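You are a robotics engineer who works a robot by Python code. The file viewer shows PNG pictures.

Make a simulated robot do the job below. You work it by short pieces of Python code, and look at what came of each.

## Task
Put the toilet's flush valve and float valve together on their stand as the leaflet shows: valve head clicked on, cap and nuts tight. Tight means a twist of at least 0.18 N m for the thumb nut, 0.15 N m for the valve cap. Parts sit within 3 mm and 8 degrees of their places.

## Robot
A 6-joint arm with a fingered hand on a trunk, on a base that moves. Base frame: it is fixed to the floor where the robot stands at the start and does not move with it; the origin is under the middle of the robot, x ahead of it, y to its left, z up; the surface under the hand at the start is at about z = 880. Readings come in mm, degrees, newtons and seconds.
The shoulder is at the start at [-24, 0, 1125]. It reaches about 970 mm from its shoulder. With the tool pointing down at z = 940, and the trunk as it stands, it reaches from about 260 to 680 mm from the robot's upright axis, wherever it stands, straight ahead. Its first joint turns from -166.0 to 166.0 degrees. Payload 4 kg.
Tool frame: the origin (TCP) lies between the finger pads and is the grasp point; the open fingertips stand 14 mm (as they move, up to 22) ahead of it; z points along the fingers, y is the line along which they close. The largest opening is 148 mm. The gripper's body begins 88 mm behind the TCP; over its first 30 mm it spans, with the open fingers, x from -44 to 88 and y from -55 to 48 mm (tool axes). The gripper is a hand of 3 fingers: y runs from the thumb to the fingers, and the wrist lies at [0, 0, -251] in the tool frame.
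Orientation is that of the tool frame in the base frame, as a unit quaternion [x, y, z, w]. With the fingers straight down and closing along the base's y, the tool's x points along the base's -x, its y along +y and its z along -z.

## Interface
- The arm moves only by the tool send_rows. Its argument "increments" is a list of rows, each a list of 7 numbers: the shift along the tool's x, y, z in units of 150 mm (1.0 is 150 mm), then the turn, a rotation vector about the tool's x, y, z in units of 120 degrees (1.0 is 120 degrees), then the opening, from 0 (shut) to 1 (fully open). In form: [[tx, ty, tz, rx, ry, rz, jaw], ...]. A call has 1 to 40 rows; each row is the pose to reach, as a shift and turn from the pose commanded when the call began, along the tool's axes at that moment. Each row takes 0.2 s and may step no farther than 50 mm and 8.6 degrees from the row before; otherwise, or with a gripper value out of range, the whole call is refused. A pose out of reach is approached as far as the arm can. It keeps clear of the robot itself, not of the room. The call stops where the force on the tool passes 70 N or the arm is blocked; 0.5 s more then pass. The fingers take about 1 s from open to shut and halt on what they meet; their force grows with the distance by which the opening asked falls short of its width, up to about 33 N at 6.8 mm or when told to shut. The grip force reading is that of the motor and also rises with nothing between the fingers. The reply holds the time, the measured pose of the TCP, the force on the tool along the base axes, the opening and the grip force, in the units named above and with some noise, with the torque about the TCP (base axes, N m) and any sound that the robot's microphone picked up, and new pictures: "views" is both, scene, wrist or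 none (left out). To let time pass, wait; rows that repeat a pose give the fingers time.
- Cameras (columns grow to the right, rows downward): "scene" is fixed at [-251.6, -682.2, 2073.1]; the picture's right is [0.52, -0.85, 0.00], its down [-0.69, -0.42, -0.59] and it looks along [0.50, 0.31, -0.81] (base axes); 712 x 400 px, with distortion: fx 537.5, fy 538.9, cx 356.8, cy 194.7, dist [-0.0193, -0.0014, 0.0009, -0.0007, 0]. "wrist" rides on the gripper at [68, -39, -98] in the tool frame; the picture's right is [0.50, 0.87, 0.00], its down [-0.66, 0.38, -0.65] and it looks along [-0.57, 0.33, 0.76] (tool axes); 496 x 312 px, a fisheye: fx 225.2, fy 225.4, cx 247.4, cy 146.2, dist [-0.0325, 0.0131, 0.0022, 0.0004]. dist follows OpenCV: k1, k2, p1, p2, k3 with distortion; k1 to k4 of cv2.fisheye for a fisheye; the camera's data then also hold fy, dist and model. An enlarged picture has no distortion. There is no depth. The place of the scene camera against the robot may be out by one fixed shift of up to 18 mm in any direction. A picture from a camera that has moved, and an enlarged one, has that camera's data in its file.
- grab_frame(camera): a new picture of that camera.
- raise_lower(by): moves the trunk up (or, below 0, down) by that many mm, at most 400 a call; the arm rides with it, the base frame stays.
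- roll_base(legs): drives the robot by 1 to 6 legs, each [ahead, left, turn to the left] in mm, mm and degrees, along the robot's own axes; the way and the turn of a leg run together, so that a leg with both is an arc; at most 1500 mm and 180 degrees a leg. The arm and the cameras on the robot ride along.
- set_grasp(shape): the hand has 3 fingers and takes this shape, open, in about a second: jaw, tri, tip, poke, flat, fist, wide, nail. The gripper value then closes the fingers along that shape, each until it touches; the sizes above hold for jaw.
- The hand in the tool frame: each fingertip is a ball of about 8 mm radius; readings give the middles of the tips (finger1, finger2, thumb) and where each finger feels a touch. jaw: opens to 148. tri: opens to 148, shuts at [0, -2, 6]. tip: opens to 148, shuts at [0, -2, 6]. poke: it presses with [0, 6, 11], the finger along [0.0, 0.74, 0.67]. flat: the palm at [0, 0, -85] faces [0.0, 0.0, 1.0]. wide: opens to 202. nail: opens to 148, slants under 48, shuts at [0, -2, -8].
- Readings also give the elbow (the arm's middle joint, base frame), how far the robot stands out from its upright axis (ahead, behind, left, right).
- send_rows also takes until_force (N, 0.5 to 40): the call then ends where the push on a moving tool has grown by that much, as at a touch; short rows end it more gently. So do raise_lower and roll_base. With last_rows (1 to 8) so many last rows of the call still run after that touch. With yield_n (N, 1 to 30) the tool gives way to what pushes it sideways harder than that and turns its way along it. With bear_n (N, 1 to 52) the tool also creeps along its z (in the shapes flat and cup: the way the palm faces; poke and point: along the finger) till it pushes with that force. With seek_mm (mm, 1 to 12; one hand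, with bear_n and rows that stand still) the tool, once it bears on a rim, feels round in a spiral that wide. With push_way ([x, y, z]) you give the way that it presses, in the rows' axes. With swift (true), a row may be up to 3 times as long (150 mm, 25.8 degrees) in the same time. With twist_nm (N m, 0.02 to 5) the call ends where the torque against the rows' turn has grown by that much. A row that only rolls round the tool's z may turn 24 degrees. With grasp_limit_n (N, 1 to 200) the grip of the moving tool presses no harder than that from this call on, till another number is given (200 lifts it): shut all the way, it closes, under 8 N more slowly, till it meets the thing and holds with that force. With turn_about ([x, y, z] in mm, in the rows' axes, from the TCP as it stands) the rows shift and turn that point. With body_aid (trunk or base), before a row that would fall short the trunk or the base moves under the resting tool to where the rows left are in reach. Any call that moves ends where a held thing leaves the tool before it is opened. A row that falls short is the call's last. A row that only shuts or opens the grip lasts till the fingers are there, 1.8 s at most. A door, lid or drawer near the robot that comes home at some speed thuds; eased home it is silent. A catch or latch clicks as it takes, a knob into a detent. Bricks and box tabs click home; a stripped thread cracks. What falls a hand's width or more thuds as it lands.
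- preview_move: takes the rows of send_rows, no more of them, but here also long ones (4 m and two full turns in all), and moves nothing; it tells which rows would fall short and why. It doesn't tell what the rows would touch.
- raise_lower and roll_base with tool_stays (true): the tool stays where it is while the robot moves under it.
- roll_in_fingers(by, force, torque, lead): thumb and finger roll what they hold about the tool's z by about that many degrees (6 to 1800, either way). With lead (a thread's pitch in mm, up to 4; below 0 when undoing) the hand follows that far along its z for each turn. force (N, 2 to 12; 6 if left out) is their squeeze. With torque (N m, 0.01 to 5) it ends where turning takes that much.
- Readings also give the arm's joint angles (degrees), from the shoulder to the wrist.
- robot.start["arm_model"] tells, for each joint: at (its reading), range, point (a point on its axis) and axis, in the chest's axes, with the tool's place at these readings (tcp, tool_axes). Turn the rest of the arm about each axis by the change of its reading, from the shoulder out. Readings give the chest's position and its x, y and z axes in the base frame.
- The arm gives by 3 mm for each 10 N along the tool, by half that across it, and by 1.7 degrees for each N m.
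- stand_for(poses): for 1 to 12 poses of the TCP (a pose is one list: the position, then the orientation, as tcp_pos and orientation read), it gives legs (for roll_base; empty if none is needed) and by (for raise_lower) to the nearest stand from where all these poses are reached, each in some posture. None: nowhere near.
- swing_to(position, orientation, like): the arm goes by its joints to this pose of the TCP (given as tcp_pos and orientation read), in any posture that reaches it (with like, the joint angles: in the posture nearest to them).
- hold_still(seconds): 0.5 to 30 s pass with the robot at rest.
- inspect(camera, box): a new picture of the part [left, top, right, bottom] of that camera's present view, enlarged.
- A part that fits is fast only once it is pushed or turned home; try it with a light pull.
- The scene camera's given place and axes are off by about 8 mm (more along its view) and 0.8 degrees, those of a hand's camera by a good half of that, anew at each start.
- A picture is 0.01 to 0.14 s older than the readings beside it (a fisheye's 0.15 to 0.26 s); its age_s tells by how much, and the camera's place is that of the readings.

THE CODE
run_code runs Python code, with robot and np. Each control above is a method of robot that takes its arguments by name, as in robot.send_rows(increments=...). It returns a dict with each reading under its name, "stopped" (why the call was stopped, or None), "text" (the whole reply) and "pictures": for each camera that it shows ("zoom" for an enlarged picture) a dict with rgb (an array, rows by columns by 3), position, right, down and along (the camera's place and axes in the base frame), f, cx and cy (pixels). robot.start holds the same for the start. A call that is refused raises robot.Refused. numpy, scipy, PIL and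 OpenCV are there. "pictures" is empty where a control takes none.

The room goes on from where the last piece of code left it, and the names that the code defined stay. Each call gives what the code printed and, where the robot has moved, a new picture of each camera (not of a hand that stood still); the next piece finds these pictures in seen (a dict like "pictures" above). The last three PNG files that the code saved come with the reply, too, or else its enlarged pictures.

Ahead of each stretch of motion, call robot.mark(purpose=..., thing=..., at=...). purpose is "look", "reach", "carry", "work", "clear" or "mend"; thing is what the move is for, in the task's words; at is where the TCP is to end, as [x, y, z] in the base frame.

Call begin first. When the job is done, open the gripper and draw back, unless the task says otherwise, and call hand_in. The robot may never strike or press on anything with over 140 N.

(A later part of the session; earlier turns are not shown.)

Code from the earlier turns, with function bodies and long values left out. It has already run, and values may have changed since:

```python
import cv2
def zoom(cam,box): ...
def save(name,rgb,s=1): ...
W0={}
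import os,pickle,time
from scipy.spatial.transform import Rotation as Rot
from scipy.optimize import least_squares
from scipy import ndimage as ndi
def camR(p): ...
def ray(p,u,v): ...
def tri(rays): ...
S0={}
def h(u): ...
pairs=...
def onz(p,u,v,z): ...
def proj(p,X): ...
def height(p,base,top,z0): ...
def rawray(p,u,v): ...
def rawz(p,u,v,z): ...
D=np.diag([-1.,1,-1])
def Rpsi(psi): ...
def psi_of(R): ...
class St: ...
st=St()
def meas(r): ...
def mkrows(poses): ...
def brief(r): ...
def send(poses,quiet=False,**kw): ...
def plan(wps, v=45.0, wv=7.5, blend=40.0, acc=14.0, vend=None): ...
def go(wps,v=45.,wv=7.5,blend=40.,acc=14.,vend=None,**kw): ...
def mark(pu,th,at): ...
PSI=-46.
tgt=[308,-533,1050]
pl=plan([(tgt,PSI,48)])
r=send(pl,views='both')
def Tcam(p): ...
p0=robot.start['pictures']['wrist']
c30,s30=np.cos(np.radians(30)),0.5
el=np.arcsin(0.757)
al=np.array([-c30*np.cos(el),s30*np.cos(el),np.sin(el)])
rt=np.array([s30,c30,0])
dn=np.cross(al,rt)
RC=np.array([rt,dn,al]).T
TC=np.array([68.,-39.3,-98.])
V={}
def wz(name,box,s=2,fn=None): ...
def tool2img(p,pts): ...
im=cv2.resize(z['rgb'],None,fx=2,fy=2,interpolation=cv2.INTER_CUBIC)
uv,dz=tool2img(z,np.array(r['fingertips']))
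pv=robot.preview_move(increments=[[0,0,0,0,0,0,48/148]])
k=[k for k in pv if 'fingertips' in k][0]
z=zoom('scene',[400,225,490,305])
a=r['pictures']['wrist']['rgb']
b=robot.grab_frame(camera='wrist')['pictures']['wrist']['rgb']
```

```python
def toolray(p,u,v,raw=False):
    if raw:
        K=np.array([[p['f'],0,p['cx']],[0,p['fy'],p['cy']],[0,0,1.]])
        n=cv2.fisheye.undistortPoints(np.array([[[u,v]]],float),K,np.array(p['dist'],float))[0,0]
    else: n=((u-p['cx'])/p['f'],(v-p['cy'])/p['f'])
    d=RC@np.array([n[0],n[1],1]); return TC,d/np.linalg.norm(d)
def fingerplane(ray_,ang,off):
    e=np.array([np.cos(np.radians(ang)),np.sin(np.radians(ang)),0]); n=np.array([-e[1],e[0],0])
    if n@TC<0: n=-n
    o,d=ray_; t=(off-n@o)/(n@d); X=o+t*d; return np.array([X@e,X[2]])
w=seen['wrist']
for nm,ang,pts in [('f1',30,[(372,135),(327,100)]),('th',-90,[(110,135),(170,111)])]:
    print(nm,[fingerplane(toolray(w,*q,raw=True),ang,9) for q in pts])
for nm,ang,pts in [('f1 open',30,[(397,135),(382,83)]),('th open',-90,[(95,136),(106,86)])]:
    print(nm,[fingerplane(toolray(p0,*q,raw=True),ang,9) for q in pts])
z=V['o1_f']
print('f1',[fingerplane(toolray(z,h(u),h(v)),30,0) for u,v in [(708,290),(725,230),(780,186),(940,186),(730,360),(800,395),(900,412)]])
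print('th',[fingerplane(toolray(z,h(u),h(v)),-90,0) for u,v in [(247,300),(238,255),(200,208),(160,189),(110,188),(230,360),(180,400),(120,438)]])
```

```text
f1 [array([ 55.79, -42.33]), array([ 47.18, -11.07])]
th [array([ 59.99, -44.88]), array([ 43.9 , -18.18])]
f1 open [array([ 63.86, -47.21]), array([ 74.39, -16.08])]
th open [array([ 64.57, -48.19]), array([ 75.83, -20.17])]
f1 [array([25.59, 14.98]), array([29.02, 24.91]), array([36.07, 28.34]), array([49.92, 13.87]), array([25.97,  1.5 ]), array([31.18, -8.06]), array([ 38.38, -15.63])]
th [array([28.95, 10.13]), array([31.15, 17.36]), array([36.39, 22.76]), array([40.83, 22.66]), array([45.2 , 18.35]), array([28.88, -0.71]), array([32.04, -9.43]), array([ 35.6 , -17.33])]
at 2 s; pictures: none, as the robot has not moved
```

```python
CAL={'wrist':np.zeros(6),'scene':np.zeros(6)}
def kind(p): return 'scene' if p['position'][2]>1900 else 'wrist'
def pose(p,d=None):
    d=CAL[kind(p)] if d is None else d
    R=camR(p); return np.array(p['position'],float)+R@d[:3], R@Rot.from_rotvec(np.radians(d[3:])).as_matrix()
def cproj(p,X,PR=None):
    o,R=PR or pose(p); c=(np.atleast_2d(X)-o)@R
    return np.c_[c[:,0]/c[:,2]*p['f']+p['cx'],c[:,1]/c[:,2]*p['f']+p['cy']]
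def cback(p,uv,z,PR=None):
    o,R=PR or pose(p); uv=np.atleast_2d(uv)
    d=np.c_[(uv[:,0]-p['cx'])/p['f'],(uv[:,1]-p['cy'])/p['f'],np.ones(len(uv))]@R.T
    return o+d*((z-o[2])/d[:,2])[:,None]
def ring(c,r,n=120,arc=(0,360)):
    a=np.radians(np.linspace(arc[0],arc[1],n,endpoint=False)); return np.c_[c[0]+r*np.cos(a),c[1]+r*np.sin(a),np.full(n,c[2])]
def fimg(p):
    if '_f' not in p: p['_f']=ndi.gaussian_filter(np.sqrt(p['rgb'].astype(float)/255)*255,(0.7,0.7,0))
    return p['_f']
def prof(p,uv,nr,ts):
    F=fimg(p); Q=uv[:,None,:]+nr[:,None,:]*ts[None,:,None]
    def smp(Q): return np.stack([ndi.map_coordinates(F[...,k],[Q[...,1],Q[...,0]],order=1,mode='nearest') for k in range(3)],-1)
    return np.linalg.norm(smp(Q+0.6*nr[:,None,:])-smp(Q-0.6*nr[:,None,:]),axis=-1)
def curve(p,c,r,n,arc):
    uv=cproj(p,ring(c,r,n,arc)); t=cproj(p,ring(c,r,n,(arc[0]+.1,arc[1]+.1)))-uv; t/=np.linalg.norm(t,axis=1)[:,None]
    return uv,np.c_[t[:,1],-t[:,0]]
def cres(p,E,c,r,PR=None):
    P=cback(p,E,c[2],PR); d=P[:,:2]-c[:2]; L=np.linalg.norm(d,axis=1); e=d/L[:,None]
    P1=cback(p,E+[1,0],c[2],PR)-P; P2=cback(p,E+[0,1],c[2],PR)-P
    g=np.hypot((P1[:,:2]*e).sum(1),(P2[:,:2]*e).sum(1)); return (L-r)/g
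def fitc(p,c,r,arc=(0,360),sr=4,dr=0.06,fixr=False,n=120):
    c=np.array(c,float); H,W=p['rgb'].shape[:2]
    best=(-1,)
    for rr in ([r] if dr==0 else r*(1+np.linspace(-dr,dr,7))):
        uv,nr=curve(p,c,rr,60,arc)
        ts=np.arange(-sr*1.5-1,sr*1.5+1.01,0.5); G=np.minimum(prof(p,uv,nr,ts),25)
        for du in np.arange(-sr,sr+.1,0.5 if sr<5 else 1):
            for dv in np.arange(-sr,sr+.1,0.5 if sr<5 else 1):
                idx=np.round((nr@[du,dv]-ts[0])/0.5).astype(int); s=G[np.arange(60),idx].mean()
                if s>best[0]: best=(s,rr,du,dv)
    _,r,du,dv=best; c=cback(p,cproj(p,c)+[du,dv],c[2])[0]
    for wd in (2.0,1.5):
        uv,nr=curve(p,c,r,n,arc); ts=np.arange(-wd,wd+.01,0.125); G=prof(p,uv,nr,ts); k=G.argmax(1); g=G.max(1)
        ok=(k>0)&(k<len(ts)-1)&(g>2.5)&(uv[:,0]>2)&(uv[:,0]<W-3)&(uv[:,1]>2)&(uv[:,1]<H-3)
        E=(uv+nr*ts[k][:,None])[ok]
        if len(E)<8: return None
        s=least_squares(lambda x:cres(p,E,np.r_[x[:2],c[2]],r if fixr else x[2]),np.r_[c[:2],r],loss='cauchy',f_scale=0.3)
        c=np.r_[s.x[:2],c[2]]; r=r if fixr else s.x[2]
    e=cres(p,E,c,r); E=E[np.abs(e)<0.8]
    return dict(c=c,r=r,E=E,n=len(E),rms=float(np.sqrt(np.mean(e[np.abs(e)<0.8]**2))),p=p)
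def show(p,items,fn=None,s=2,crop=None):
    im=cv2.resize(p['rgb'],None,fx=s,fy=s,interpolation=cv2.INTER_CUBIC)
    for it in items:
        if it is None: continue
        c,r=(it['c'],it['r']) if isinstance(it,dict) else it
        for u,v in cproj(p,ring(c,r,72)): cv2.circle(im,(int(round((u+.5)*s-.5)),int(round((v+.5)*s-.5))),1,(0,255,0) if isinstance(it,dict) else (255,0,255),-1)
        u,v=cproj(p,c)[0]; cv2.drawMarker(im,(int(round((u+.5)*s-.5)),int(round((v+.5)*s-.5))),(255,0,0),cv2.MARKER_CROSS,7,1)
    if fn: save(fn,im)
    return im
def raw_uv(cam,X):
    p=robot.grab_frame(camera=cam)['pictures'][cam]; o,R=pose(p); c=(np.atleast_2d(X)-o)@R
    K=np.array([[p['f'],0,p['cx']],[0,p['fy'],p['cy']],[0,0,1.]])
    if p['model']=='fisheye': return cv2.fisheye.projectPoints(c[None].astype(float),np.zeros(3),np.zeros(3),K,np.array(p['dist'],float))[0][0]
    return cv2.projectPoints(c,np.zeros(3),np.zeros(3),K,np.array(p['dist'],float))[0][:,0]
def look(name,X,size=84,cam='wrist',fn=None):
    u,v=raw_uv(cam,X)[0]; W,H=(496,312) if cam=='wrist' else (712,400)
    sx,sy=(size,size) if cam=='wrist' else (size*712/400,size)
    l=int(np.clip(u-sx/2,0,W-sx)); t=int(np.clip(v-sy/2,0,H-sy))
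    z=zoom(cam,[l,t,int(l+sx),int(t+sy)]); V[name]=z
    if fn: save(fn,z['rgb'],2)
    return z
V.update({'S_'+k:v for k,v in S0.items()}); V.update({'W0_'+k:v for k,v in W0.items()})
wz('o1_b',[115,5,225,115],fn='a.png'); wz('o1_c',[170,100,290,200],fn='b.png'); wz('o1_d',[385,55,485,150],fn='c.png')
```

```text
at 2 s; pictures: a.png, b.png, c.png
```

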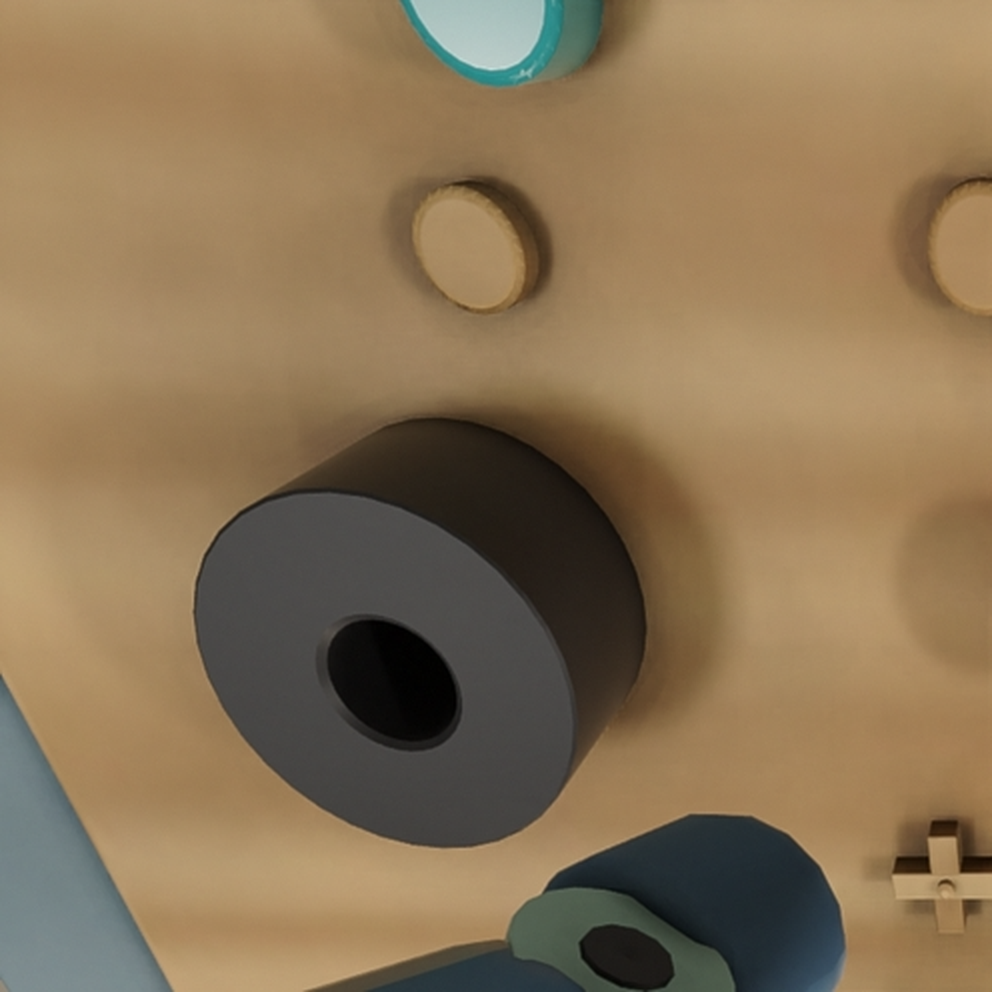

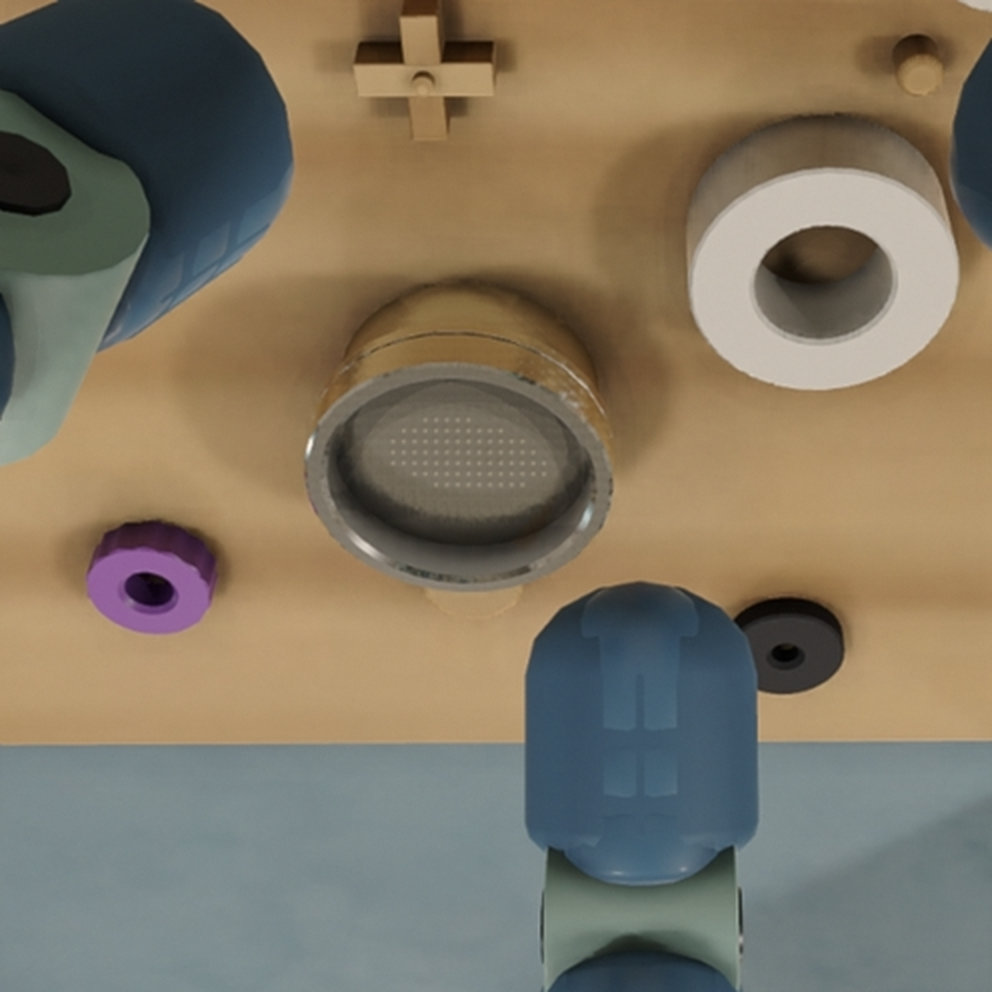

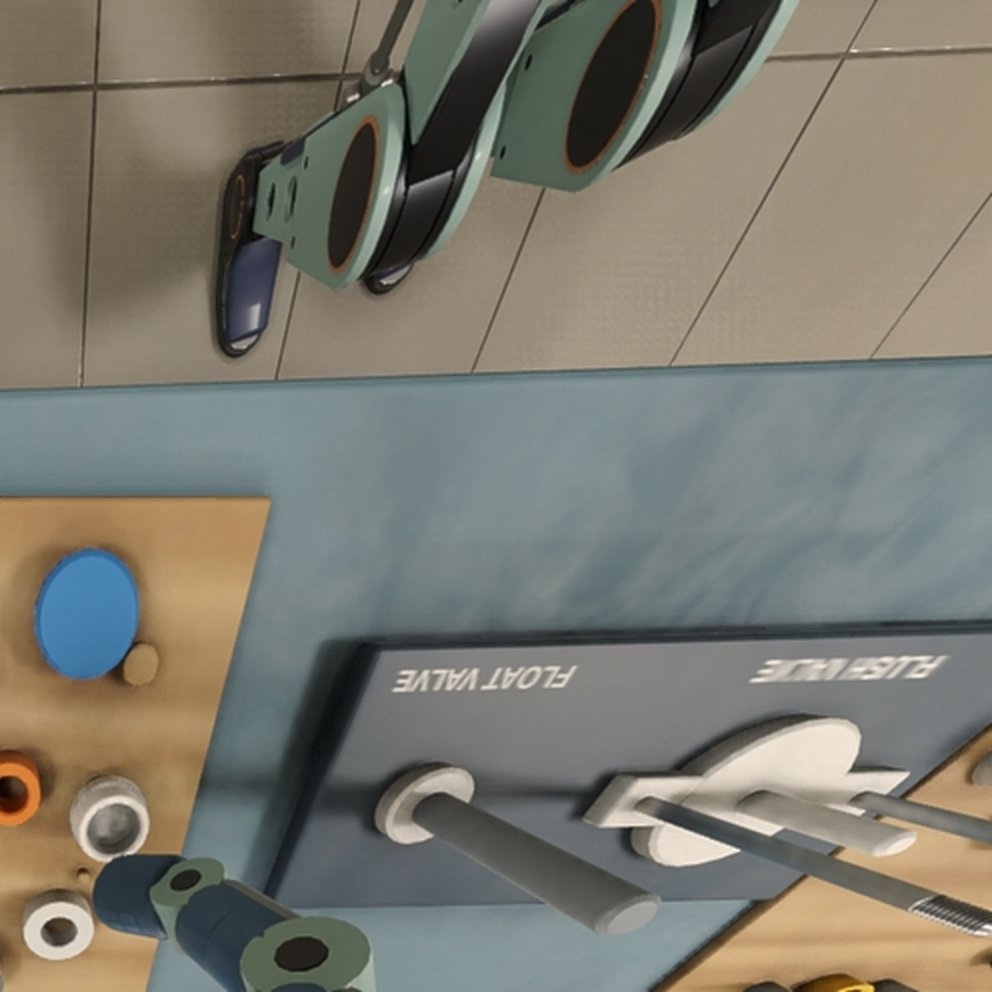

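```python
PT={}
def addp(name,*obs):
    for v,u,w in obs: PT.setdefault(name,[]).append((v,np.array([h(u),h(w)])))
addp('pipe',('S_stand',901,367),('W0_a',188,370),('o1_d',629,912))
addp('peg',('S_st2',665,303),('W0_a',625,699),('o1_d',893,842))
addp('studR',('S_st2',849,274),('W0_a',513,686))
addp('c4',('S_stand',857,768),('o1_d',377,647))
addp('c3',('S_stand',1137,535),('W0_a',19,323))
addp('c1',('S_stand',272,214),('W0_a',896,668))
addp('c2',('S_stand',548,22),('W0_a',646,859))
addp('orange',('S_r1',782,513),('W0_c',606,357),('o1_a',277,442))
addp('head',('S_r1',647,272),('W0_c',713,523),('o1_a',655,570))
addp('cap',('S_r1',421,624),('W0_c',768,246),('o1_d',85,612))
addp('wring',('S_r1',959,168),('W0_c',647,650),('o1_c',825,284))
addp('chrome',('S_r2',645,459),('W0_c',455,588),('o1_c',459,482))
addp('purple',('S_r2',1027,588),('W0_c',300,548),('o1_c',151,592))
addp('dia',('S_r2',610,117),('W0_c',613,816),('o1_c',786,655))
addp('cross',('S_r1',1077,489),('W0_c',511,433),('o1_c',423,86))
addp('float',('S_r3',922,385),('o1_b',389,683))
addp('trayc',('S_r1',53,536),('o1_d',269,499))
for k in ['tube','green','bridge','bh1','bh2','nut1','sp1']:
    a,b=pairs[k]; addp(k,('S_'+a[0],a[1],a[2]),('W0_'+b[0],b[1],b[2]))
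CI={}   # circles: name -> list of (view, edge pixels)
X3={}; RAD={}
def posekey(p): return tuple(np.round(p['position'],1))
def bundle(verbose=True,sig_p=0.35,sig_a=0.08,extra=None,fixcal=False):
    pn=list(PT); cn=list(CI)
    for k in pn:
        if k not in X3:
            X3[k]=tri([(pose(V[v])[0],(lambda d:d/np.linalg.norm(d))(cback(V[v],uv,0)[0]-pose(V[v])[0])) for v,uv in PT[k]])[0]
    vs={v for k in pn for v,_ in PT[k]}|{v for k in cn for v,_ in CI[k]}
    keys=sorted({posekey(V[v]) for v in vs if kind(V[v])=='wrist'})
    x0=np.r_[CAL['wrist'],CAL['scene'],np.zeros(6*len(keys)),np.ravel([X3[k] for k in pn]),np.ravel([np.r_[X3[k],RAD[k]] for k in cn])]
    o1=12+6*len(keys); o2=o1+3*len(pn)
    def res(x,det=False):
        PR={v:pose(V[v],x[6:12] if kind(V[v])=='scene' else x[:6]+x[12+6*keys.index(posekey(V[v])):][:6]) for v in vs}
        out=[x[:6]/[3,3,3,.3,.3,.3],x[6:12]/[12,12,12,.6,.6,.6],(x[12:o1].reshape(-1,6)/([sig_p]*3+[sig_a]*3)).ravel()]; dd={}
        for i,k in enumerate(pn):
            for v,uv in PT[k]:
                e=(cproj(V[v],x[o1+3*i:o1+3*i+3],PR[v])[0]-uv); out.append(e/0.8); dd[k,v]=e
        for i,k in enumerate(cn):
            q=x[o2+4*i:o2+4*i+4]
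            for v,E in CI[k]:
                e=cres(V[v],E,q[:3],q[3],PR[v]); out.append(e/0.35*np.sqrt(6/len(E))); dd[k,v]=np.sqrt(np.mean(e**2))
        if extra: out.append(extra(x[:6],{k:x[o1+3*i:o1+3*i+3] for i,k in enumerate(pn)}|{k:x[o2+4*i:o2+4*i+4] for i,k in enumerate(cn)}))
        return dd if det else np.concatenate(out)
    s=least_squares(res,x0,loss='soft_l1',f_scale=2,max_nfev=30); x=s.x
    cov=np.linalg.pinv(s.jac.T@s.jac); sd=np.sqrt(np.diag(cov))
    CAL['wrist']=x[:6].copy(); CAL['scene']=x[6:12].copy()
    print('wrist',x[:6],sd[:6]); print('scene',x[6:12],sd[6:12])
    dd=res(x,True)
    for i,k in enumerate(pn):
        X3[k]=x[o1+3*i:o1+3*i+3].copy()
        if verbose: print(k,X3[k],sd[o1+3*i:o1+3*i+3],[np.round(dd[k,v],1).tolist() for v,_ in PT[k]])
    for i,k in enumerate(cn):
        X3[k]=x[o2+4*i:o2+4*i+3].copy(); RAD[k]=x[o2+4*i+3]
        if verbose: print(k,X3[k],'r %.2f'%RAD[k],sd[o2+4*i:o2+4*i+3],[round(float(dd[k,v]),2) for v,_ in CI[k]])
    if verbose: 
        for i,k in enumerate(keys): print(np.array(k),x[12+6*i:18+6*i])
bundle()
```

```text
wrist [ 0.67 -7.41 -1.32  0.12 -0.3   0.84] [1.99 3.79 2.97 0.17 0.26 0.29]
scene [-21.12 -10.74  18.45  -0.13   0.45  -0.15] [5.17 6.37 8.55 0.22 0.28 0.3 ]
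pipe [ 371.56 -327.41 1008.79] [3.54 2.28 3.83] [[0.2, 0.2], [0.4, -0.2], [0.1, 0.6]]
peg [ 414.09 -171.48  959.31] [3.93 2.98 4.21] [[-0.7, -0.1], [-2.5, -0.0], [0.1, -0.2]]
studR [ 422.8  -208.81  984.2 ] [10.77  6.94 16.42] [[0.4, 1.2], [0.9, 10.1]]
c4 [ 290.78 -361.31  896.83] [3.   2.15 4.45] [[-0.1, -0.1], [-0.2, -0.1]]
c3 [ 422.67 -396.98  891.59] [4.25 2.59 4.42] [[-0.1, 0.1], [-0.1, 0.1]]
c1 [370.83 -63.56 903.78] [4.15 3.81 5.76] [[-0.4, -1.1], [-0.5, -1.2]]
c2 [ 490.12 -105.87  917.12] [12.42  9.73 19.21] [[-1.1, -1.2], [-1.7, -1.5]]
orange [ 300.99 -534.39  909.4 ] [3.47 2.56 4.11] [[0.2, -0.2], [0.2, -0.1], [0.0, -0.1]]
head [ 327.41 -488.4   924.69] [3.56 2.38 4.04] [[1.3, 0.3], [0.2, -0.2], [0.7, -0.2]]
cap [ 242.73 -482.43  904.78] [2.94 2.12 4.17] [[-0.2, 0.6], [-0.0, -0.4], [1.8, 1.9]]
wring [ 395.23 -529.9   902.24] [4.22 2.87 4.15] [[-0.2, -0.2], [-0.4, 0.4], [-0.2, -0.2]]
chrome [ 410.98 -600.52  911.75] [4.49 3.3  4.08] [[-0.5, -0.1], [0.4, 0.3], [-0.9, 0.2]]
purple [ 435.94 -677.42  892.23] [4.9  3.89 4.16] [[-0.0, -0.1], [0.5, -0.4], [-0.3, 0.3]]
dia [ 495.01 -560.32  888.47] [5.14 3.42 4.25] [[0.1, -0.5], [0.0, -0.5], [-0.2, -0.2]]
cross [ 345.26 -582.72  894.01] [3.95 3.02 4.16] [[0.5, -0.3], [-0.3, 0.0], [0.2, -0.5]]
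float [ 268.34 -642.79  930.93] [3.45 3.15 3.9 ] [[-0.3, 0.2], [-0.1, 0.3]]
trayc [ 229.05 -404.42  883.51] [2.56 1.88 4.24] [[-0.2, 0.0], [-0.1, 0.1]]
tube [432.32 -20.16 997.6 ] [4.59 4.36 4.9 ] [[0.1, -0.4], [0.1, -0.6]]
green [420.16  87.4  918.19] [4.76 4.94 5.32] [[0.1, -0.4], [0.1, -0.7]]
bridge [533.37 145.82 917.37] [5.94 6.03 5.78] [[0.2, 0.0], [0.4, 0.1]]
bh1 [519.82  95.39 916.99] [5.85 5.72 5.99] [[0.4, -0.3], [0.7, -0.7]]
bh2 [548.55 198.07 916.07] [6.14 6.44 5.76] [[0.2, 0.1], [0.5, 0.1]]
nut1 [605.63 104.65 918.8 ] [6.81 6.34 6.43] [[0.1, 0.4], [0.2, 1.0]]
sp1 [625.97  44.46 989.58] [7.34 6.37 6.84] [[-0.5, 0.7], [-1.2, 2.8]]
[ 231.6 -513.3 1148.8] [ 0.06  0.13 -0.18 -0.02 -0.05  0.05]
[ 289.8 -286.6 1290.1] [-0.07 -0.18 -0.33  0.03  0.03 -0.01]
at 2 s; pictures: none, as the robot has not moved
```

```python
import inspect as _i
_ls=least_squares
def least_squares(f,x0,**kw):
    if len(x0)>12: kw.update(max_nfev=60,x_scale='jac',loss='linear',method='lm'); kw.pop('f_scale',None); kw['max_nfev']=20000
    return _ls(f,x0,**kw)
def ex(w,X): return np.array([X['c1'][2]-X['c3'][2],X['c2'][2]-X['c3'][2],X['c4'][2]-X['c3'][2],X['bh1'][2]-X['bh2'][2]])/0.7
t=time.time(); bundle(extra=ex); print(time.time()-t)
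```

```text
wrist [ 2.85 -1.34 -0.89  0.1  -0.09  0.28] [1.66 2.36 2.72 0.16 0.21 0.21]
scene [-9.05 -8.38  1.74  0.24 -0.18 -0.78] [4.31 4.94 5.83 0.2  0.23 0.22]
pipe [ 376.62 -323.33 1009.66] [2.59 1.86 3.4 ] [[0.3, -0.2], [0.5, -0.4], [-0.1, 0.6]]
peg [ 418.61 -163.56  958.2 ] [3.01 2.32 3.8 ] [[-0.0, 0.3], [-0.4, 0.7], [0.1, -0.3]]
studR [ 406.79 -215.69 1018.13] [3.17 2.26 4.49] [[0.0, -0.0], [0.0, -0.0]]
c4 [ 295.78 -357.89  894.25] [2.27 1.74 3.94] [[-0.6, -0.2], [-0.7, 0.1]]
c3 [ 428.2  -393.05  894.  ] [3.08 2.16 3.93] [[-0.3, -0.6], [-0.3, -0.3]]
c1 [376.58 -50.62 894.06] [2.95 2.47 4.  ] [[-0.0, 0.3], [0.0, 0.3]]
c2 [508.38 -85.41 894.03] [3.61 2.81 4.  ] [[-0.4, 0.1], [-0.5, 0.2]]
orange [ 307.7 -534.1  908.9] [2.45 2.13 3.71] [[0.1, -0.4], [0.1, 0.1], [-0.3, -0.2]]
head [ 333.87 -487.03  924.55] [2.53 2.   3.65] [[1.0, -0.2], [0.2, -0.2], [0.4, -0.4]]
cap [ 247.97 -482.23  903.51] [2.09 1.79 3.76] [[-0.5, 0.8], [-0.1, -0.6], [1.3, 2.1]]
wring [ 402.81 -528.29  902.53] [3.   2.38 3.76] [[-0.1, -0.1], [-0.5, 0.4], [-0.1, -0.2]]
chrome [ 419.52 -599.59  912.41] [3.16 2.71 3.67] [[-0.5, -0.1], [0.3, 0.5], [-0.8, 0.2]]
purple [ 445.43 -676.98  893.24] [3.44 3.16 3.73] [[-0.1, 0.1], [0.3, -0.2], [-0.1, 0.3]]
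dia [ 503.8  -557.72  889.32] [3.67 2.83 3.87] [[0.3, 0.4], [0.2, -0.4], [0.5, 0.2]]
cross [ 352.96 -582.49  894.  ] [2.78 2.48 3.75] [[0.6, -0.3], [-0.6, 0.2], [0.3, -0.6]]
float [ 275.88 -644.74  930.69] [2.42 2.52 3.44] [[-0.1, 0.1], [-0.0, 0.2]]
trayc [ 232.94 -403.4   882.94] [1.91 1.65 3.89] [[-0.1, -0.2], [-0.5, -0.2]]
tube [440.4   -3.62 988.61] [3.63 3.32 4.42] [[-0.0, 0.1], [-0.0, 0.1]]
green [427.03 107.57 906.61] [3.82 3.7  4.79] [[-0.0, 0.4], [0.0, 0.6]]
bridge [546.64 173.87 900.75] [4.81 4.57 5.24] [[-0.0, 0.0], [-0.0, 0.0]]
bh1 [533.65 121.83 899.64] [4.56 4.13 5.04] [[0.1, -0.2], [0.2, -0.5]]
bh2 [561.61 228.16 899.66] [4.89 4.74 5.04] [[0.0, -0.1], [0.0, -0.1]]
nut1 [626.09 136.24 897.  ] [5.54 4.94 5.8 ] [[0.1, -0.1], [0.3, -0.3]]
sp1 [645.72  71.76 972.94] [5.2  4.33 4.88] [[-0.0, 0.0], [-0.1, 0.0]]
[ 231.6 -513.3 1148.8] [ 0.04 -0.02  0.09 -0.03  0.   -0.  ]
[ 289.8 -286.6 1290.1] [-0.   -0.   -0.11  0.04 -0.01  0.02]
1.7229647636413574
at 2 s; pictures: none, as the robot has not moved
```

```python
def rscan(p,c,rmin,rmax,arc=(0,360),top=4):
    rs=np.arange(rmin,rmax,0.05); sc=[]
    for r_ in rs:
        uv,nr=curve(p,np.array(c,float),r_,72,arc); sc.append(np.minimum(prof(p,uv,nr,np.array([0.]))[:,0],25).mean())
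    sc=np.array(sc); pk=[i for i in range(1,len(rs)-1) if sc[i]>=sc[i-1] and sc[i]>sc[i+1]]
    pk=sorted(pk,key=lambda i:-sc[i])[:top]; return [(round(float(rs[i]),2),round(float(sc[i]),1)) for i in sorted(pk)]
for k,vs in dict(orange=['o1_a','S_r1'],head=['o1_a','S_r1'],wring=['o1_c','S_r1'],chrome=['o1_c','S_r2'],purple=['o1_c','S_r2'],dia=['o1_c','S_r2'],cap=['S_r1'],float=['o1_b','S_r3'],pipe=['W0_a','S_stand'],peg=['W0_a','S_st2'],studR=['W0_a','S_st2'],tube=['W0_b','S_l2'],green=['W0_b','S_l2'],bridge=['S_l1'],bh1=['S_l1'],nut1=['S_l3'],sp1=['S_l3']).items():
    for v in vs: print(k,v,rscan(V[v],X3[k],2,30))
```

```text
orange o1_a [(6.55, 5.3), (9.55, 24.8), (10.9, 17.1), (15.95, 17.9)]
orange S_r1 [(2.1, 7.0), (9.3, 19.8), (10.7, 21.3), (15.6, 18.6)]
head o1_a [(13.4, 24.5), (14.95, 8.4), (16.6, 7.1), (17.35, 16.6)]
head S_r1 [(13.05, 17.2), (13.15, 17.3), (14.45, 17.4), (17.45, 22.7)]
wring o1_c [(7.15, 3.5), (8.75, 4.2), (11.55, 23.4), (22.7, 24.0)]
wring S_r1 [(6.5, 4.9), (9.4, 7.1), (11.65, 24.9), (22.75, 24.9)]
chrome o1_c [(18.6, 8.3), (23.35, 17.2), (24.6, 10.0), (27.3, 13.9)]
chrome S_r2 [(22.15, 9.7), (23.4, 23.3), (24.6, 10.7), (27.35, 19.2)]
purple o1_c [(4.2, 18.6), (5.35, 21.5), (12.35, 17.6), (20.15, 5.6)]
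purple S_r2 [(4.45, 18.6), (5.65, 21.8), (12.3, 19.3), (16.75, 7.3)]
dia o1_c [(2.15, 21.2), (3.9, 21.6), (12.35, 18.3), (16.95, 6.9)]
dia S_r2 [(4.15, 18.5), (12.5, 24.6), (12.65, 24.6), (12.75, 24.7)]
cap S_r1 [(19.4, 7.2), (21.65, 18.0), (23.95, 7.6), (28.55, 6.4)]
float o1_b [(9.8, 18.4), (11.05, 20.2), (28.45, 21.7), (28.8, 20.0)]
float S_r3 [(9.45, 17.5), (9.85, 16.5), (10.95, 22.4), (28.5, 22.2)]
pipe W0_a [(6.9, 6.0), (8.85, 21.0), (21.15, 3.6), (21.25, 3.6)]
pipe S_stand [(6.75, 9.1), (9.1, 22.6), (11.1, 6.0), (14.9, 2.4)]
peg W0_a [(3.15, 7.6), (5.1, 9.0), (7.15, 7.5), (9.05, 8.6)]
peg S_st2 [(3.45, 6.0), (6.0, 20.6), (8.1, 3.1), (8.2, 3.1)]
studR W0_a [(2.9, 24.7), (5.1, 8.3), (7.35, 3.7), (26.65, 5.3)]
studR S_st2 [(3.0, 22.9), (5.05, 9.5), (6.35, 4.3), (19.95, 2.9)]
tube W0_b [(6.8, 25.0), (11.55, 24.8), (24.15, 6.5), (24.75, 6.2)]
tube S_l2 [(4.0, 9.3), (4.6, 9.5), (6.8, 25.0), (11.8, 24.4)]
green W0_b [(4.85, 4.6), (9.8, 7.7), (13.35, 25.0), (23.55, 18.9)]
green S_l2 [(12.65, 23.6), (13.6, 22.6), (13.8, 22.7), (23.5, 19.5)]
bridge S_l1 [(6.4, 9.7), (7.9, 6.4), (10.95, 6.0), (13.5, 25.0)]
bh1 S_l1 [(2.95, 9.2), (5.4, 25.0), (24.2, 7.3), (27.0, 6.4)]
nut1 S_l3 [(2.65, 7.0), (4.75, 25.0), (13.35, 24.3), (23.4, 3.6)]
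sp1 S_l3 [(3.75, 18.3), (4.45, 23.3), (5.5, 19.0), (5.65, 19.1)]
at 2 s; pictures: none, as the robot has not moved
```

```python
mark('reach','orange sleeve',[307.7,-534.1,906])
r=go([([307.7,-534.1,948],PSI,56)],v=35)
z=look('o2_o',X3['orange'],100,fn='a.png'); print(Tcam(z)[0])
f=fitc(z,X3['orange'],10.9,sr=14,dr=0.03); print(f['c'],f['r'],f['n'],f['rms'])
show(z,[f,(X3['orange'],16)],'a.png')
look('o2_h',X3['head'],110,fn='b.png'); wz('o2_c',[170,100,290,200],fn='c.png')
```

```text
time: 3.9 | tcp_pos: [309.3, -534.7, 949.4] | orientation: [0.389, 0.921, 0.0, -0.001] | ft_force: [-0.4, 0.6, 0.3] | wrist_torque: [-0.02, 0.01, -0.02] | width: 56.0 | gripper_force: 0.1 | fingertips: [[31.2, 18.5, 6.2], [-31.7, 18.2, 5.8], [-0.7, -36.5, 5.8]] | joints allow a turn about the tool's z of: [280.0, -60.0]
[ 309.37 -535.4   949.48]
[ 307.66 -532.11  908.9 ] 10.483494913597948 113 0.23912123532804025
at 4 s; pictures: scene, wrist, a.png, b.png, c.png
```

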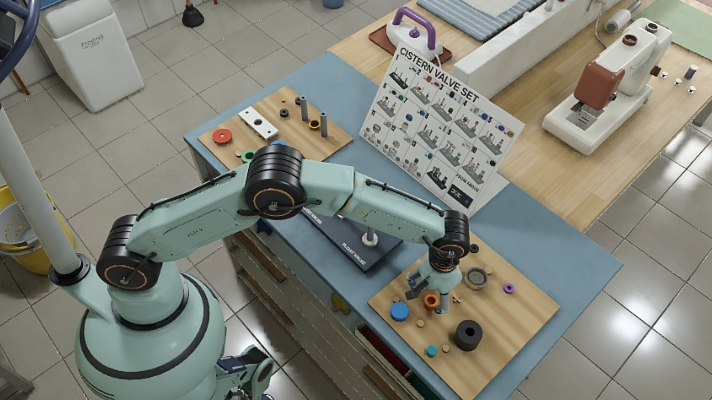

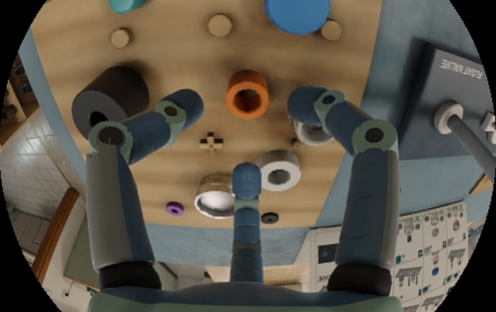

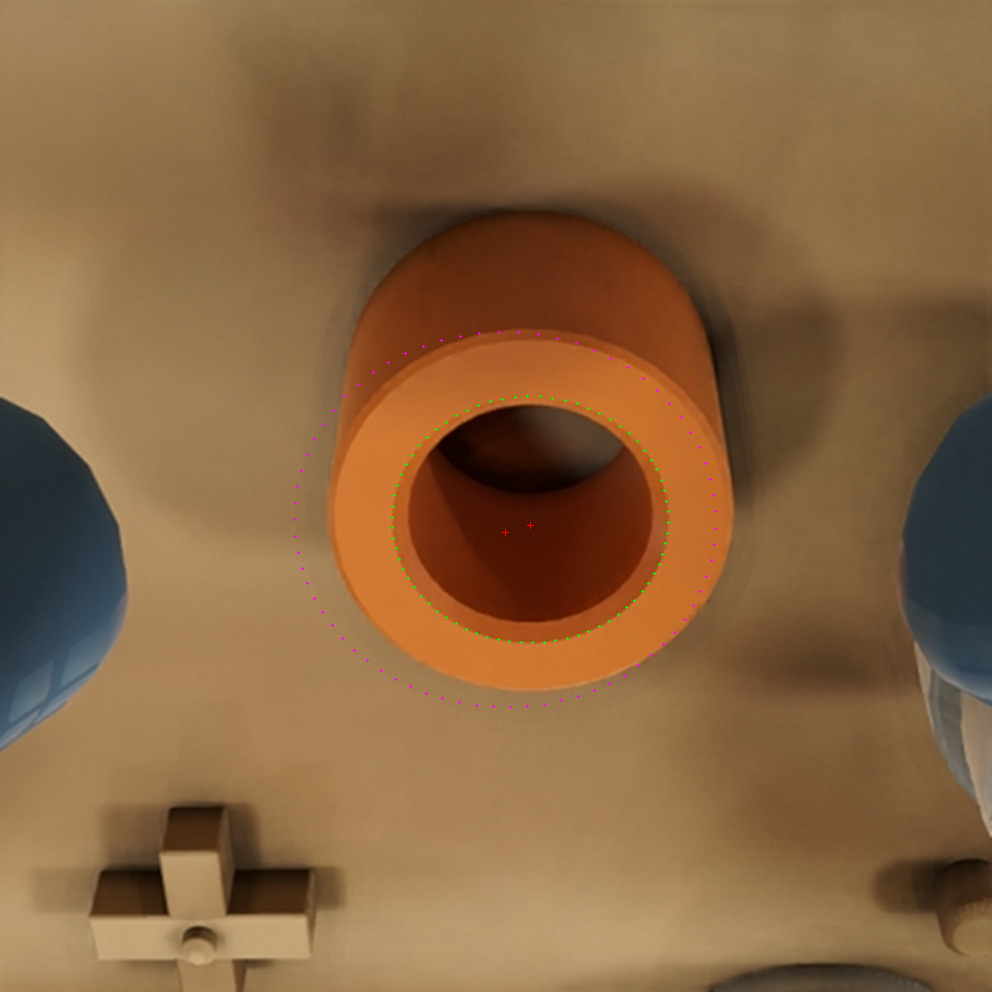

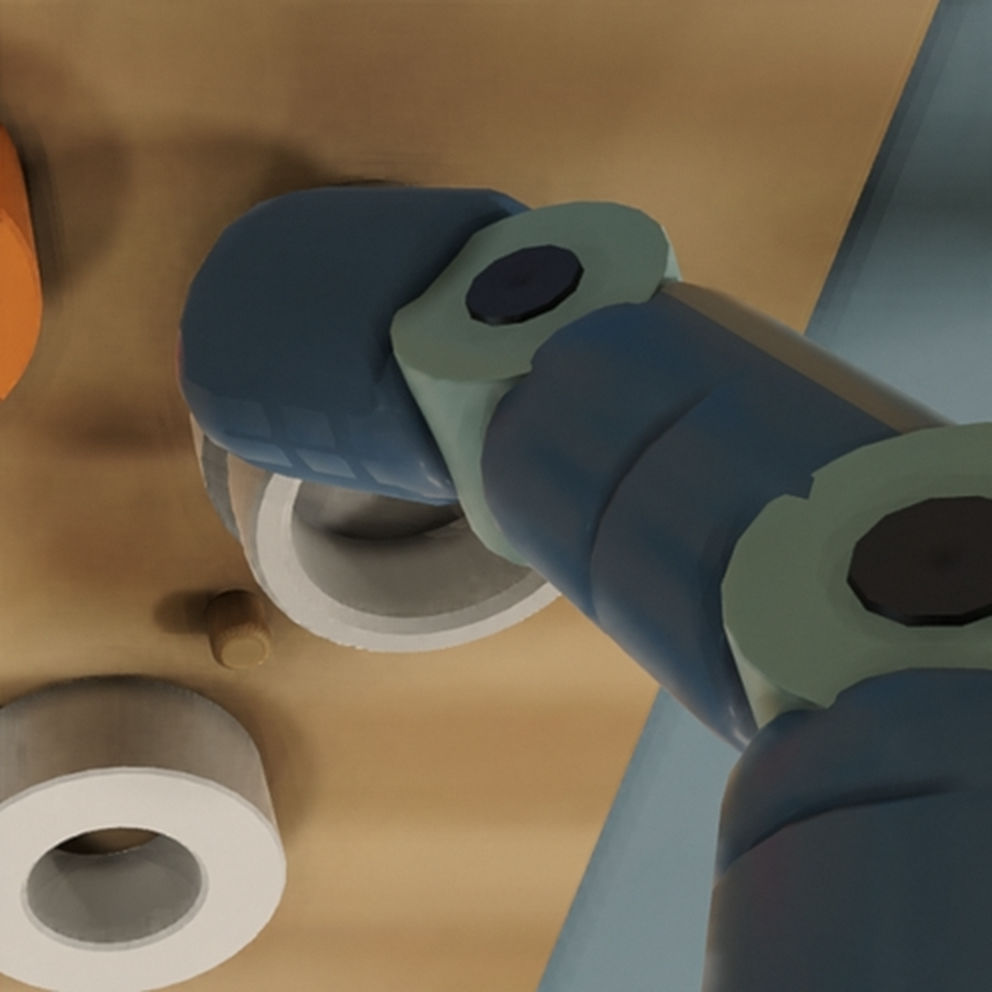

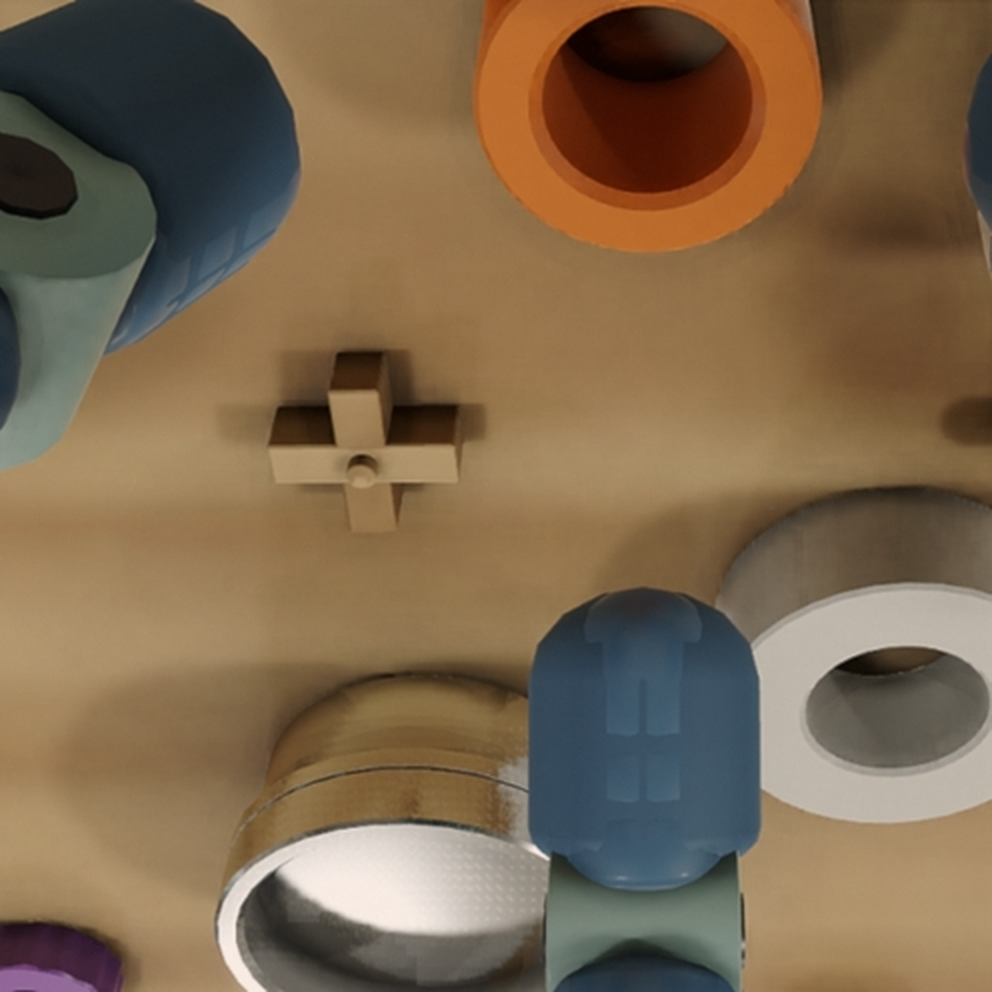

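```python
def addc(name,vs,c,r,sr=5,dr=0.04,arc=(0,360),ims=None):
    for v in vs:
        f=fitc(V[v],c,r,sr=sr,dr=dr,arc=arc)
        if f is None: print(name,v,'none'); continue
        print(name,v,f['c'],'r %.2f n %d rms %.2f'%(f['r'],f['n'],f['rms']))
        CI.setdefault(name,[]); CI[name]=[q for q in CI[name] if q[0]!=v]+[(v,f['E'][::2])]
        if ims is not None: ims.append(crop(V[v],[f]))
    X3.setdefault(name,np.array(c,float)); RAD.setdefault(name,r)
def crop(p,items,size=330):
    it=items[0]; c,r=(it['c'],it['r']) if isinstance(it,dict) else it
    uv=cproj(p,ring(c,r)); m=uv.mean(0); hw=max(np.ptp(uv,axis=0).max()*0.9,20); s=size/2/hw
    q=dict(p); q['rgb']=cv2.warpAffine(p['rgb'],np.array([[s,0,size/2-s*m[0]],[0,s,size/2-s*m[1]]]),(size,size),flags=cv2.INTER_CUBIC)
    q['f']=p['f']*s; q['cx']=s*p['cx']+size/2-s*m[0]; q['cy']=s*p['cy']+size/2-s*m[1]
    return show(q,items,s=1)
def sheet(ims,fn,cols=4):
    ims=list(ims)
    while len(ims)%cols: ims.append(np.zeros_like(ims[0]))
    save(fn,np.vstack([np.hstack(ims[i:i+cols]) for i in range(0,len(ims),cols)]))
ims=[]
addc('c_orange',['S_r1','o1_a'],X3['orange'],10.8,sr=2,dr=.02,ims=ims); addc('c_orange',['o2_o'],f['c'],10.5,sr=2,dr=0.02,ims=ims)
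addc('c_wring',['S_r1','o1_c','W0_c'],X3['wring'],11.55,sr=2,dr=.02,ims=ims); addc('c_wring',['o2_c'],X3['wring']+[0,2,0],11.3,sr=8,dr=.03,ims=ims)
addc('c_float',['S_r3','o1_b'],X3['float'],11.0,sr=2,dr=.02,ims=ims)
addc('c_head',['S_r1','o1_a'],X3['head'],14.6,sr=2,dr=.03,ims=ims)
addp('cross',('o2_c',362,473))
sheet(ims,'a.png')
for k in ['orange','wring','float','head']: PT.pop(k)
bundle(extra=ex,sig_p=0.6)
```

```text
c_orange S_r1 [ 307.9  -534.21  908.9 ] r 10.51 n 89 rms 0.35
c_orange o1_a [ 307.85 -534.2   908.9 ] r 10.88 n 113 rms 0.17
c_orange o2_o [ 307.66 -532.1   908.9 ] r 10.48 n 110 rms 0.23
c_wring S_r1 [ 402.36 -528.58  902.53] r 11.67 n 120 rms 0.18
c_wring o1_c [ 402.44 -528.61  902.53] r 11.61 n 120 rms 0.22
c_wring W0_c [ 403.48 -527.86  902.53] r 11.57 n 120 rms 0.20
c_wring o2_c [ 399.41 -526.44  902.53] r 11.25 n 111 rms 0.22
c_float S_r3 [ 276.21 -644.86  930.69] r 10.63 n 84 rms 0.34
c_float o1_b [ 275.87 -644.88  930.69] r 11.03 n 80 rms 0.23
c_head S_r1 [ 334.2  -486.91  924.55] r 14.29 n 85 rms 0.31
c_head o1_a [ 334.72 -486.54  924.55] r 14.28 n 66 rms 0.34
wrist [ 1.54  0.57  1.38 -0.15 -0.    0.25] [1.68 2.28 2.59 0.13 0.19 0.2 ]
scene [-14.45  -8.58  -8.26   0.38   0.11  -0.88] [3.76 4.22 4.61 0.16 0.2  0.21]
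pipe [ 381.62 -322.38 1007.41] [2.16 1.93 3.18] [[0.7, 0.4], [0.9, -0.4], [0.1, 1.2]]
peg [ 424.08 -161.03  956.05] [2.48 2.28 3.41] [[-0.2, 0.6], [-0.1, 0.8], [0.1, 0.5]]
studR [ 410.73 -214.41 1018.76] [2.79 2.26 4.3 ] [[0.3, -0.1], [0.5, -0.1]]
c4 [ 300.31 -357.42  890.73] [1.97 1.8  3.54] [[-0.4, 0.1], [-0.3, 0.3]]
c3 [ 434.53 -392.74  890.53] [2.48 2.19 3.53] [[-0.5, -0.4], [-0.5, -0.2]]
c1 [382.15 -46.86 890.64] [2.56 2.37 3.59] [[-0.2, 0.3], [-0.2, 0.3]]
c2 [515.77 -81.76 890.58] [2.98 2.75 3.6 ] [[-0.7, 0.2], [-0.9, 0.2]]
cap [ 252.35 -482.8   899.12] [1.84 1.74 3.33] [[-0.3, 0.9], [0.0, -0.7], [1.8, 2.2]]
chrome [ 426.24 -601.64  908.22] [2.6  2.47 3.3 ] [[-0.8, 0.2], [0.2, 0.9], [-0.9, 0.4]]
purple [ 452.89 -680.15  888.58] [2.84 2.77 3.34] [[-0.3, 0.3], [0.1, 0.4], [-0.3, 0.4]]
dia [ 512.04 -559.28  884.85] [2.91 2.67 3.45] [[-0.1, 0.5], [0.3, 0.3], [-0.0, 0.4]]
cross [ 358.83 -584.19  889.53] [2.33 2.25 3.31] [[0.2, -0.3], [-0.6, 0.4], [0.9, -0.3], [-0.7, -0.2]]
trayc [ 237.07 -403.18  878.53] [1.73 1.68 3.55] [[0.0, 0.0], [0.1, 0.0]]
tube [446.07   0.48 986.8 ] [3.16 3.05 4.09] [[-0.0, 0.1], [-0.0, 0.2]]
green [432.08 111.37 905.48] [3.39 3.31 4.3 ] [[-0.0, 0.2], [0.0, 0.3]]
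bridge [551.7  176.86 901.54] [4.22 4.12 4.75] [[-0.0, 0.0], [-0.0, 0.0]]
bh1 [538.56 124.44 900.5 ] [3.96 3.73 4.54] [[0.2, -0.2], [0.3, -0.5]]
bh2 [566.72 231.38 900.54] [4.29 4.22 4.53] [[-0.0, -0.1], [-0.0, -0.2]]
nut1 [631.25 138.47 898.75] [4.84 4.53 5.31] [[0.0, -0.0], [0.0, -0.0]]
sp1 [652.46  75.37 973.17] [4.47 4.02 4.55] [[-0.2, 0.1], [-0.4, 0.3]]
c_orange [ 312.64 -535.48  905.56] r 10.84 [2.05 1.99 3.24] [0.48, 0.47, 0.25]
c_wring [ 409.46 -529.75  897.45] r 11.80 [2.4  2.26 3.28] [0.24, 0.22, 0.23, 0.2]
c_float [ 280.67 -647.26  927.04] r 10.97 [2.18 2.17 3.15] [0.64, 0.54]
c_head [ 341.27 -486.98  917.62] r 14.60 [2.2  1.98 3.49] [0.37, 0.37]
[ 231.6 -513.3 1148.8] [ 0.65 -0.73  1.4  -0.02  0.1   0.02]
[ 234.  -514.3 1047.7] [-0.66  0.49 -0.91 -0.01 -0.05 -0.01]
[ 289.8 -286.6 1290.1] [ 0.08  0.26 -0.43  0.02 -0.06  0.01]
at 4 s; pictures: a.png
```

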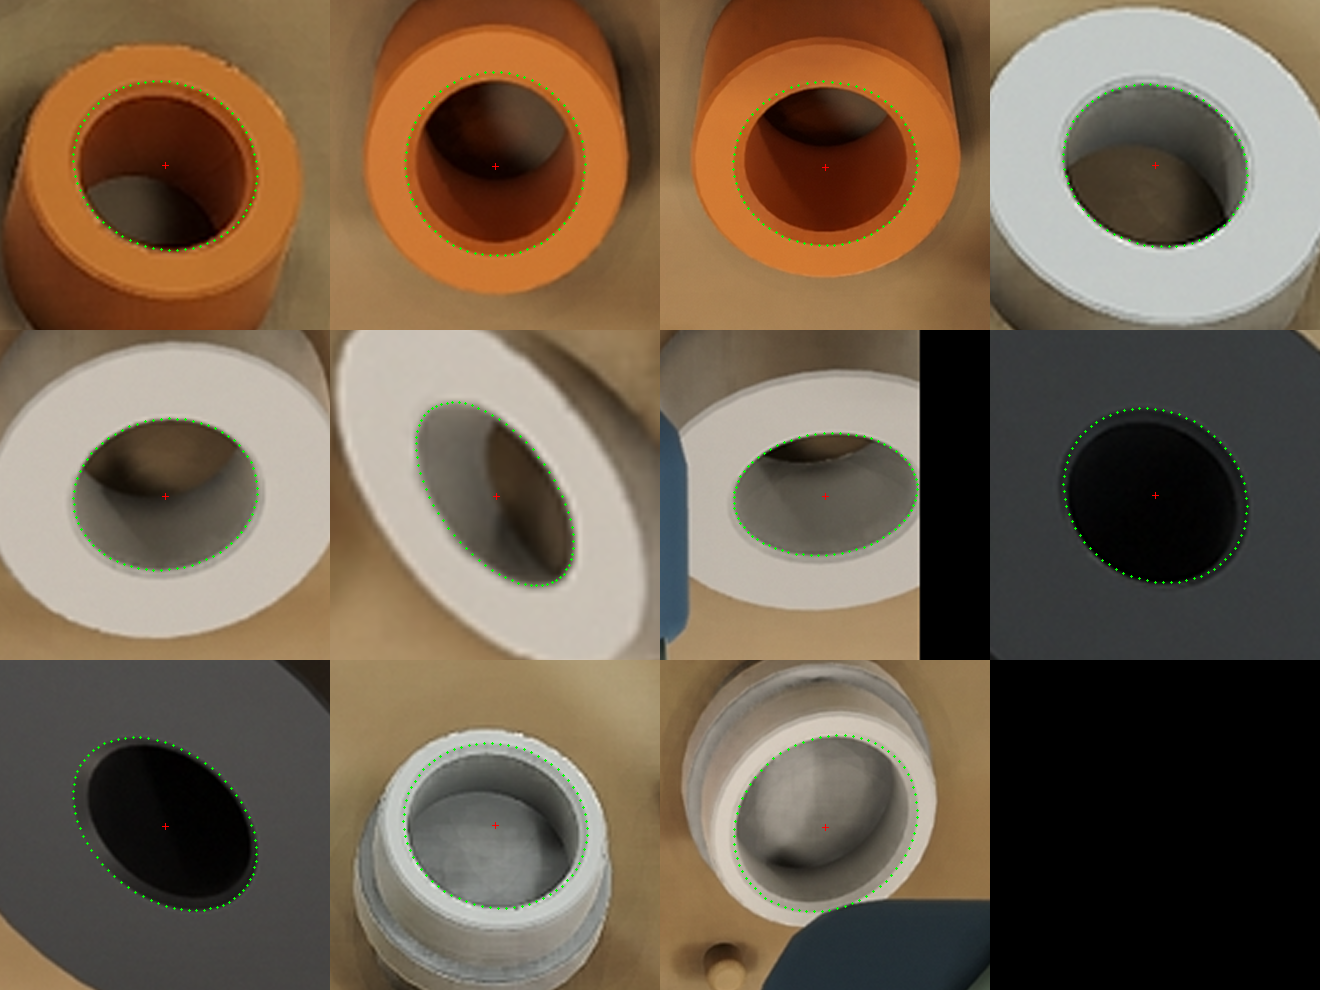

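```python
r=go([([309.2,-533.8,904],PSI,54)],v=22,acc=10)
z=look('o3_o',X3['c_orange'],130,fn='a.png'); print(Tcam(z)[0])
r=send([(st.p,st.R,0)],grasp_limit_n=15); print(r['text'])
z=look('o4_o',X3['c_orange'],130,fn='b.png'); print(Tcam(z)[0])
```

```text
time: 5.0 | tcp_pos: [308.9, -532.0, 904.5] | orientation: [0.389, 0.921, 0.0, -0.001] | ft_force: [0.0, 0.2, -0.4] | wrist_torque: [0.0, -0.02, 0.0] | width: 54.4 | gripper_force: 0.1 | fingertips: [[30.5, 16.7, 5.8], [-29.9, 18.3, 6.3], [0.3, -34.8, 5.9]] | joints allow a turn about the tool's z of: [280.0, -60.0]
[ 307.85 -533.08  905.52]
time: 7.1 | tcp_pos: [309.0, -531.7, 904.9] | orientation: [0.389, 0.921, 0.0, -0.001] | ft_force: [0.5, 0.4, -0.2] | mean force: [0.29, -0.04, 0.09] | wrist_torque: [-0.01, 0.0, 0.05] | width: 28.9 | gripper_force: 10.7 | fingertips: [[17.6, 9.9, 4.1], [-18.3, 11.3, 5.2], [0.4, -21.0, 5.3]] | touch: [[12.1, 6.6, 5.0], [-14.2, 6.7, 4.9], [-1.6, -16.0, 5.3]] | joints allow a turn about the tool's z of: [280.0, -60.0]
time: 7.1
tcp_pos: [309.0, -531.7, 904.9]
orientation: [0.389, 0.921, 0.0, -0.001]
ft_force: [0.5, 0.4, -0.2]
mean force: [0.29, -0.04, 0.09]
wrist_torque: [-0.01, 0.0, 0.05]
width: 28.9
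gripper_force: 10.7
shape: jaw
fingertips: [[17.6, 9.9, 4.1], [-18.3, 11.3, 5.2], [0.4, -21.0, 5.3]]
touch: [[12.1, 6.6, 5.0], [-14.2, 6.7, 4.9], [-1.6, -16.0, 5.3]]
joint angles: [58.5, 49.0, 0.0, 71.5, 7.8, 55.8, -106.8]
elbow: [164.2, -261.2, 1319.3]
joints allow a turn about the tool's z of: [280.0, -60.0]
trunk travel left (down, up): [-275.0, 42.0]
robot x, y, heading: [-1.5, 1.9, -0.0]
stands out: [372.0, 278.0, 355.0, 589.0]
chest position: [-53.9, -1.5, 1128.6]
chest axes: [[0.9912, 0.0, -0.1322], [0.0, 1.0, 0.0], [0.1322, 0.0, 0.9912]]
[ 307.97 -532.76  905.86]
at 7 s; pictures: scene, wrist, a.png, b.png
```

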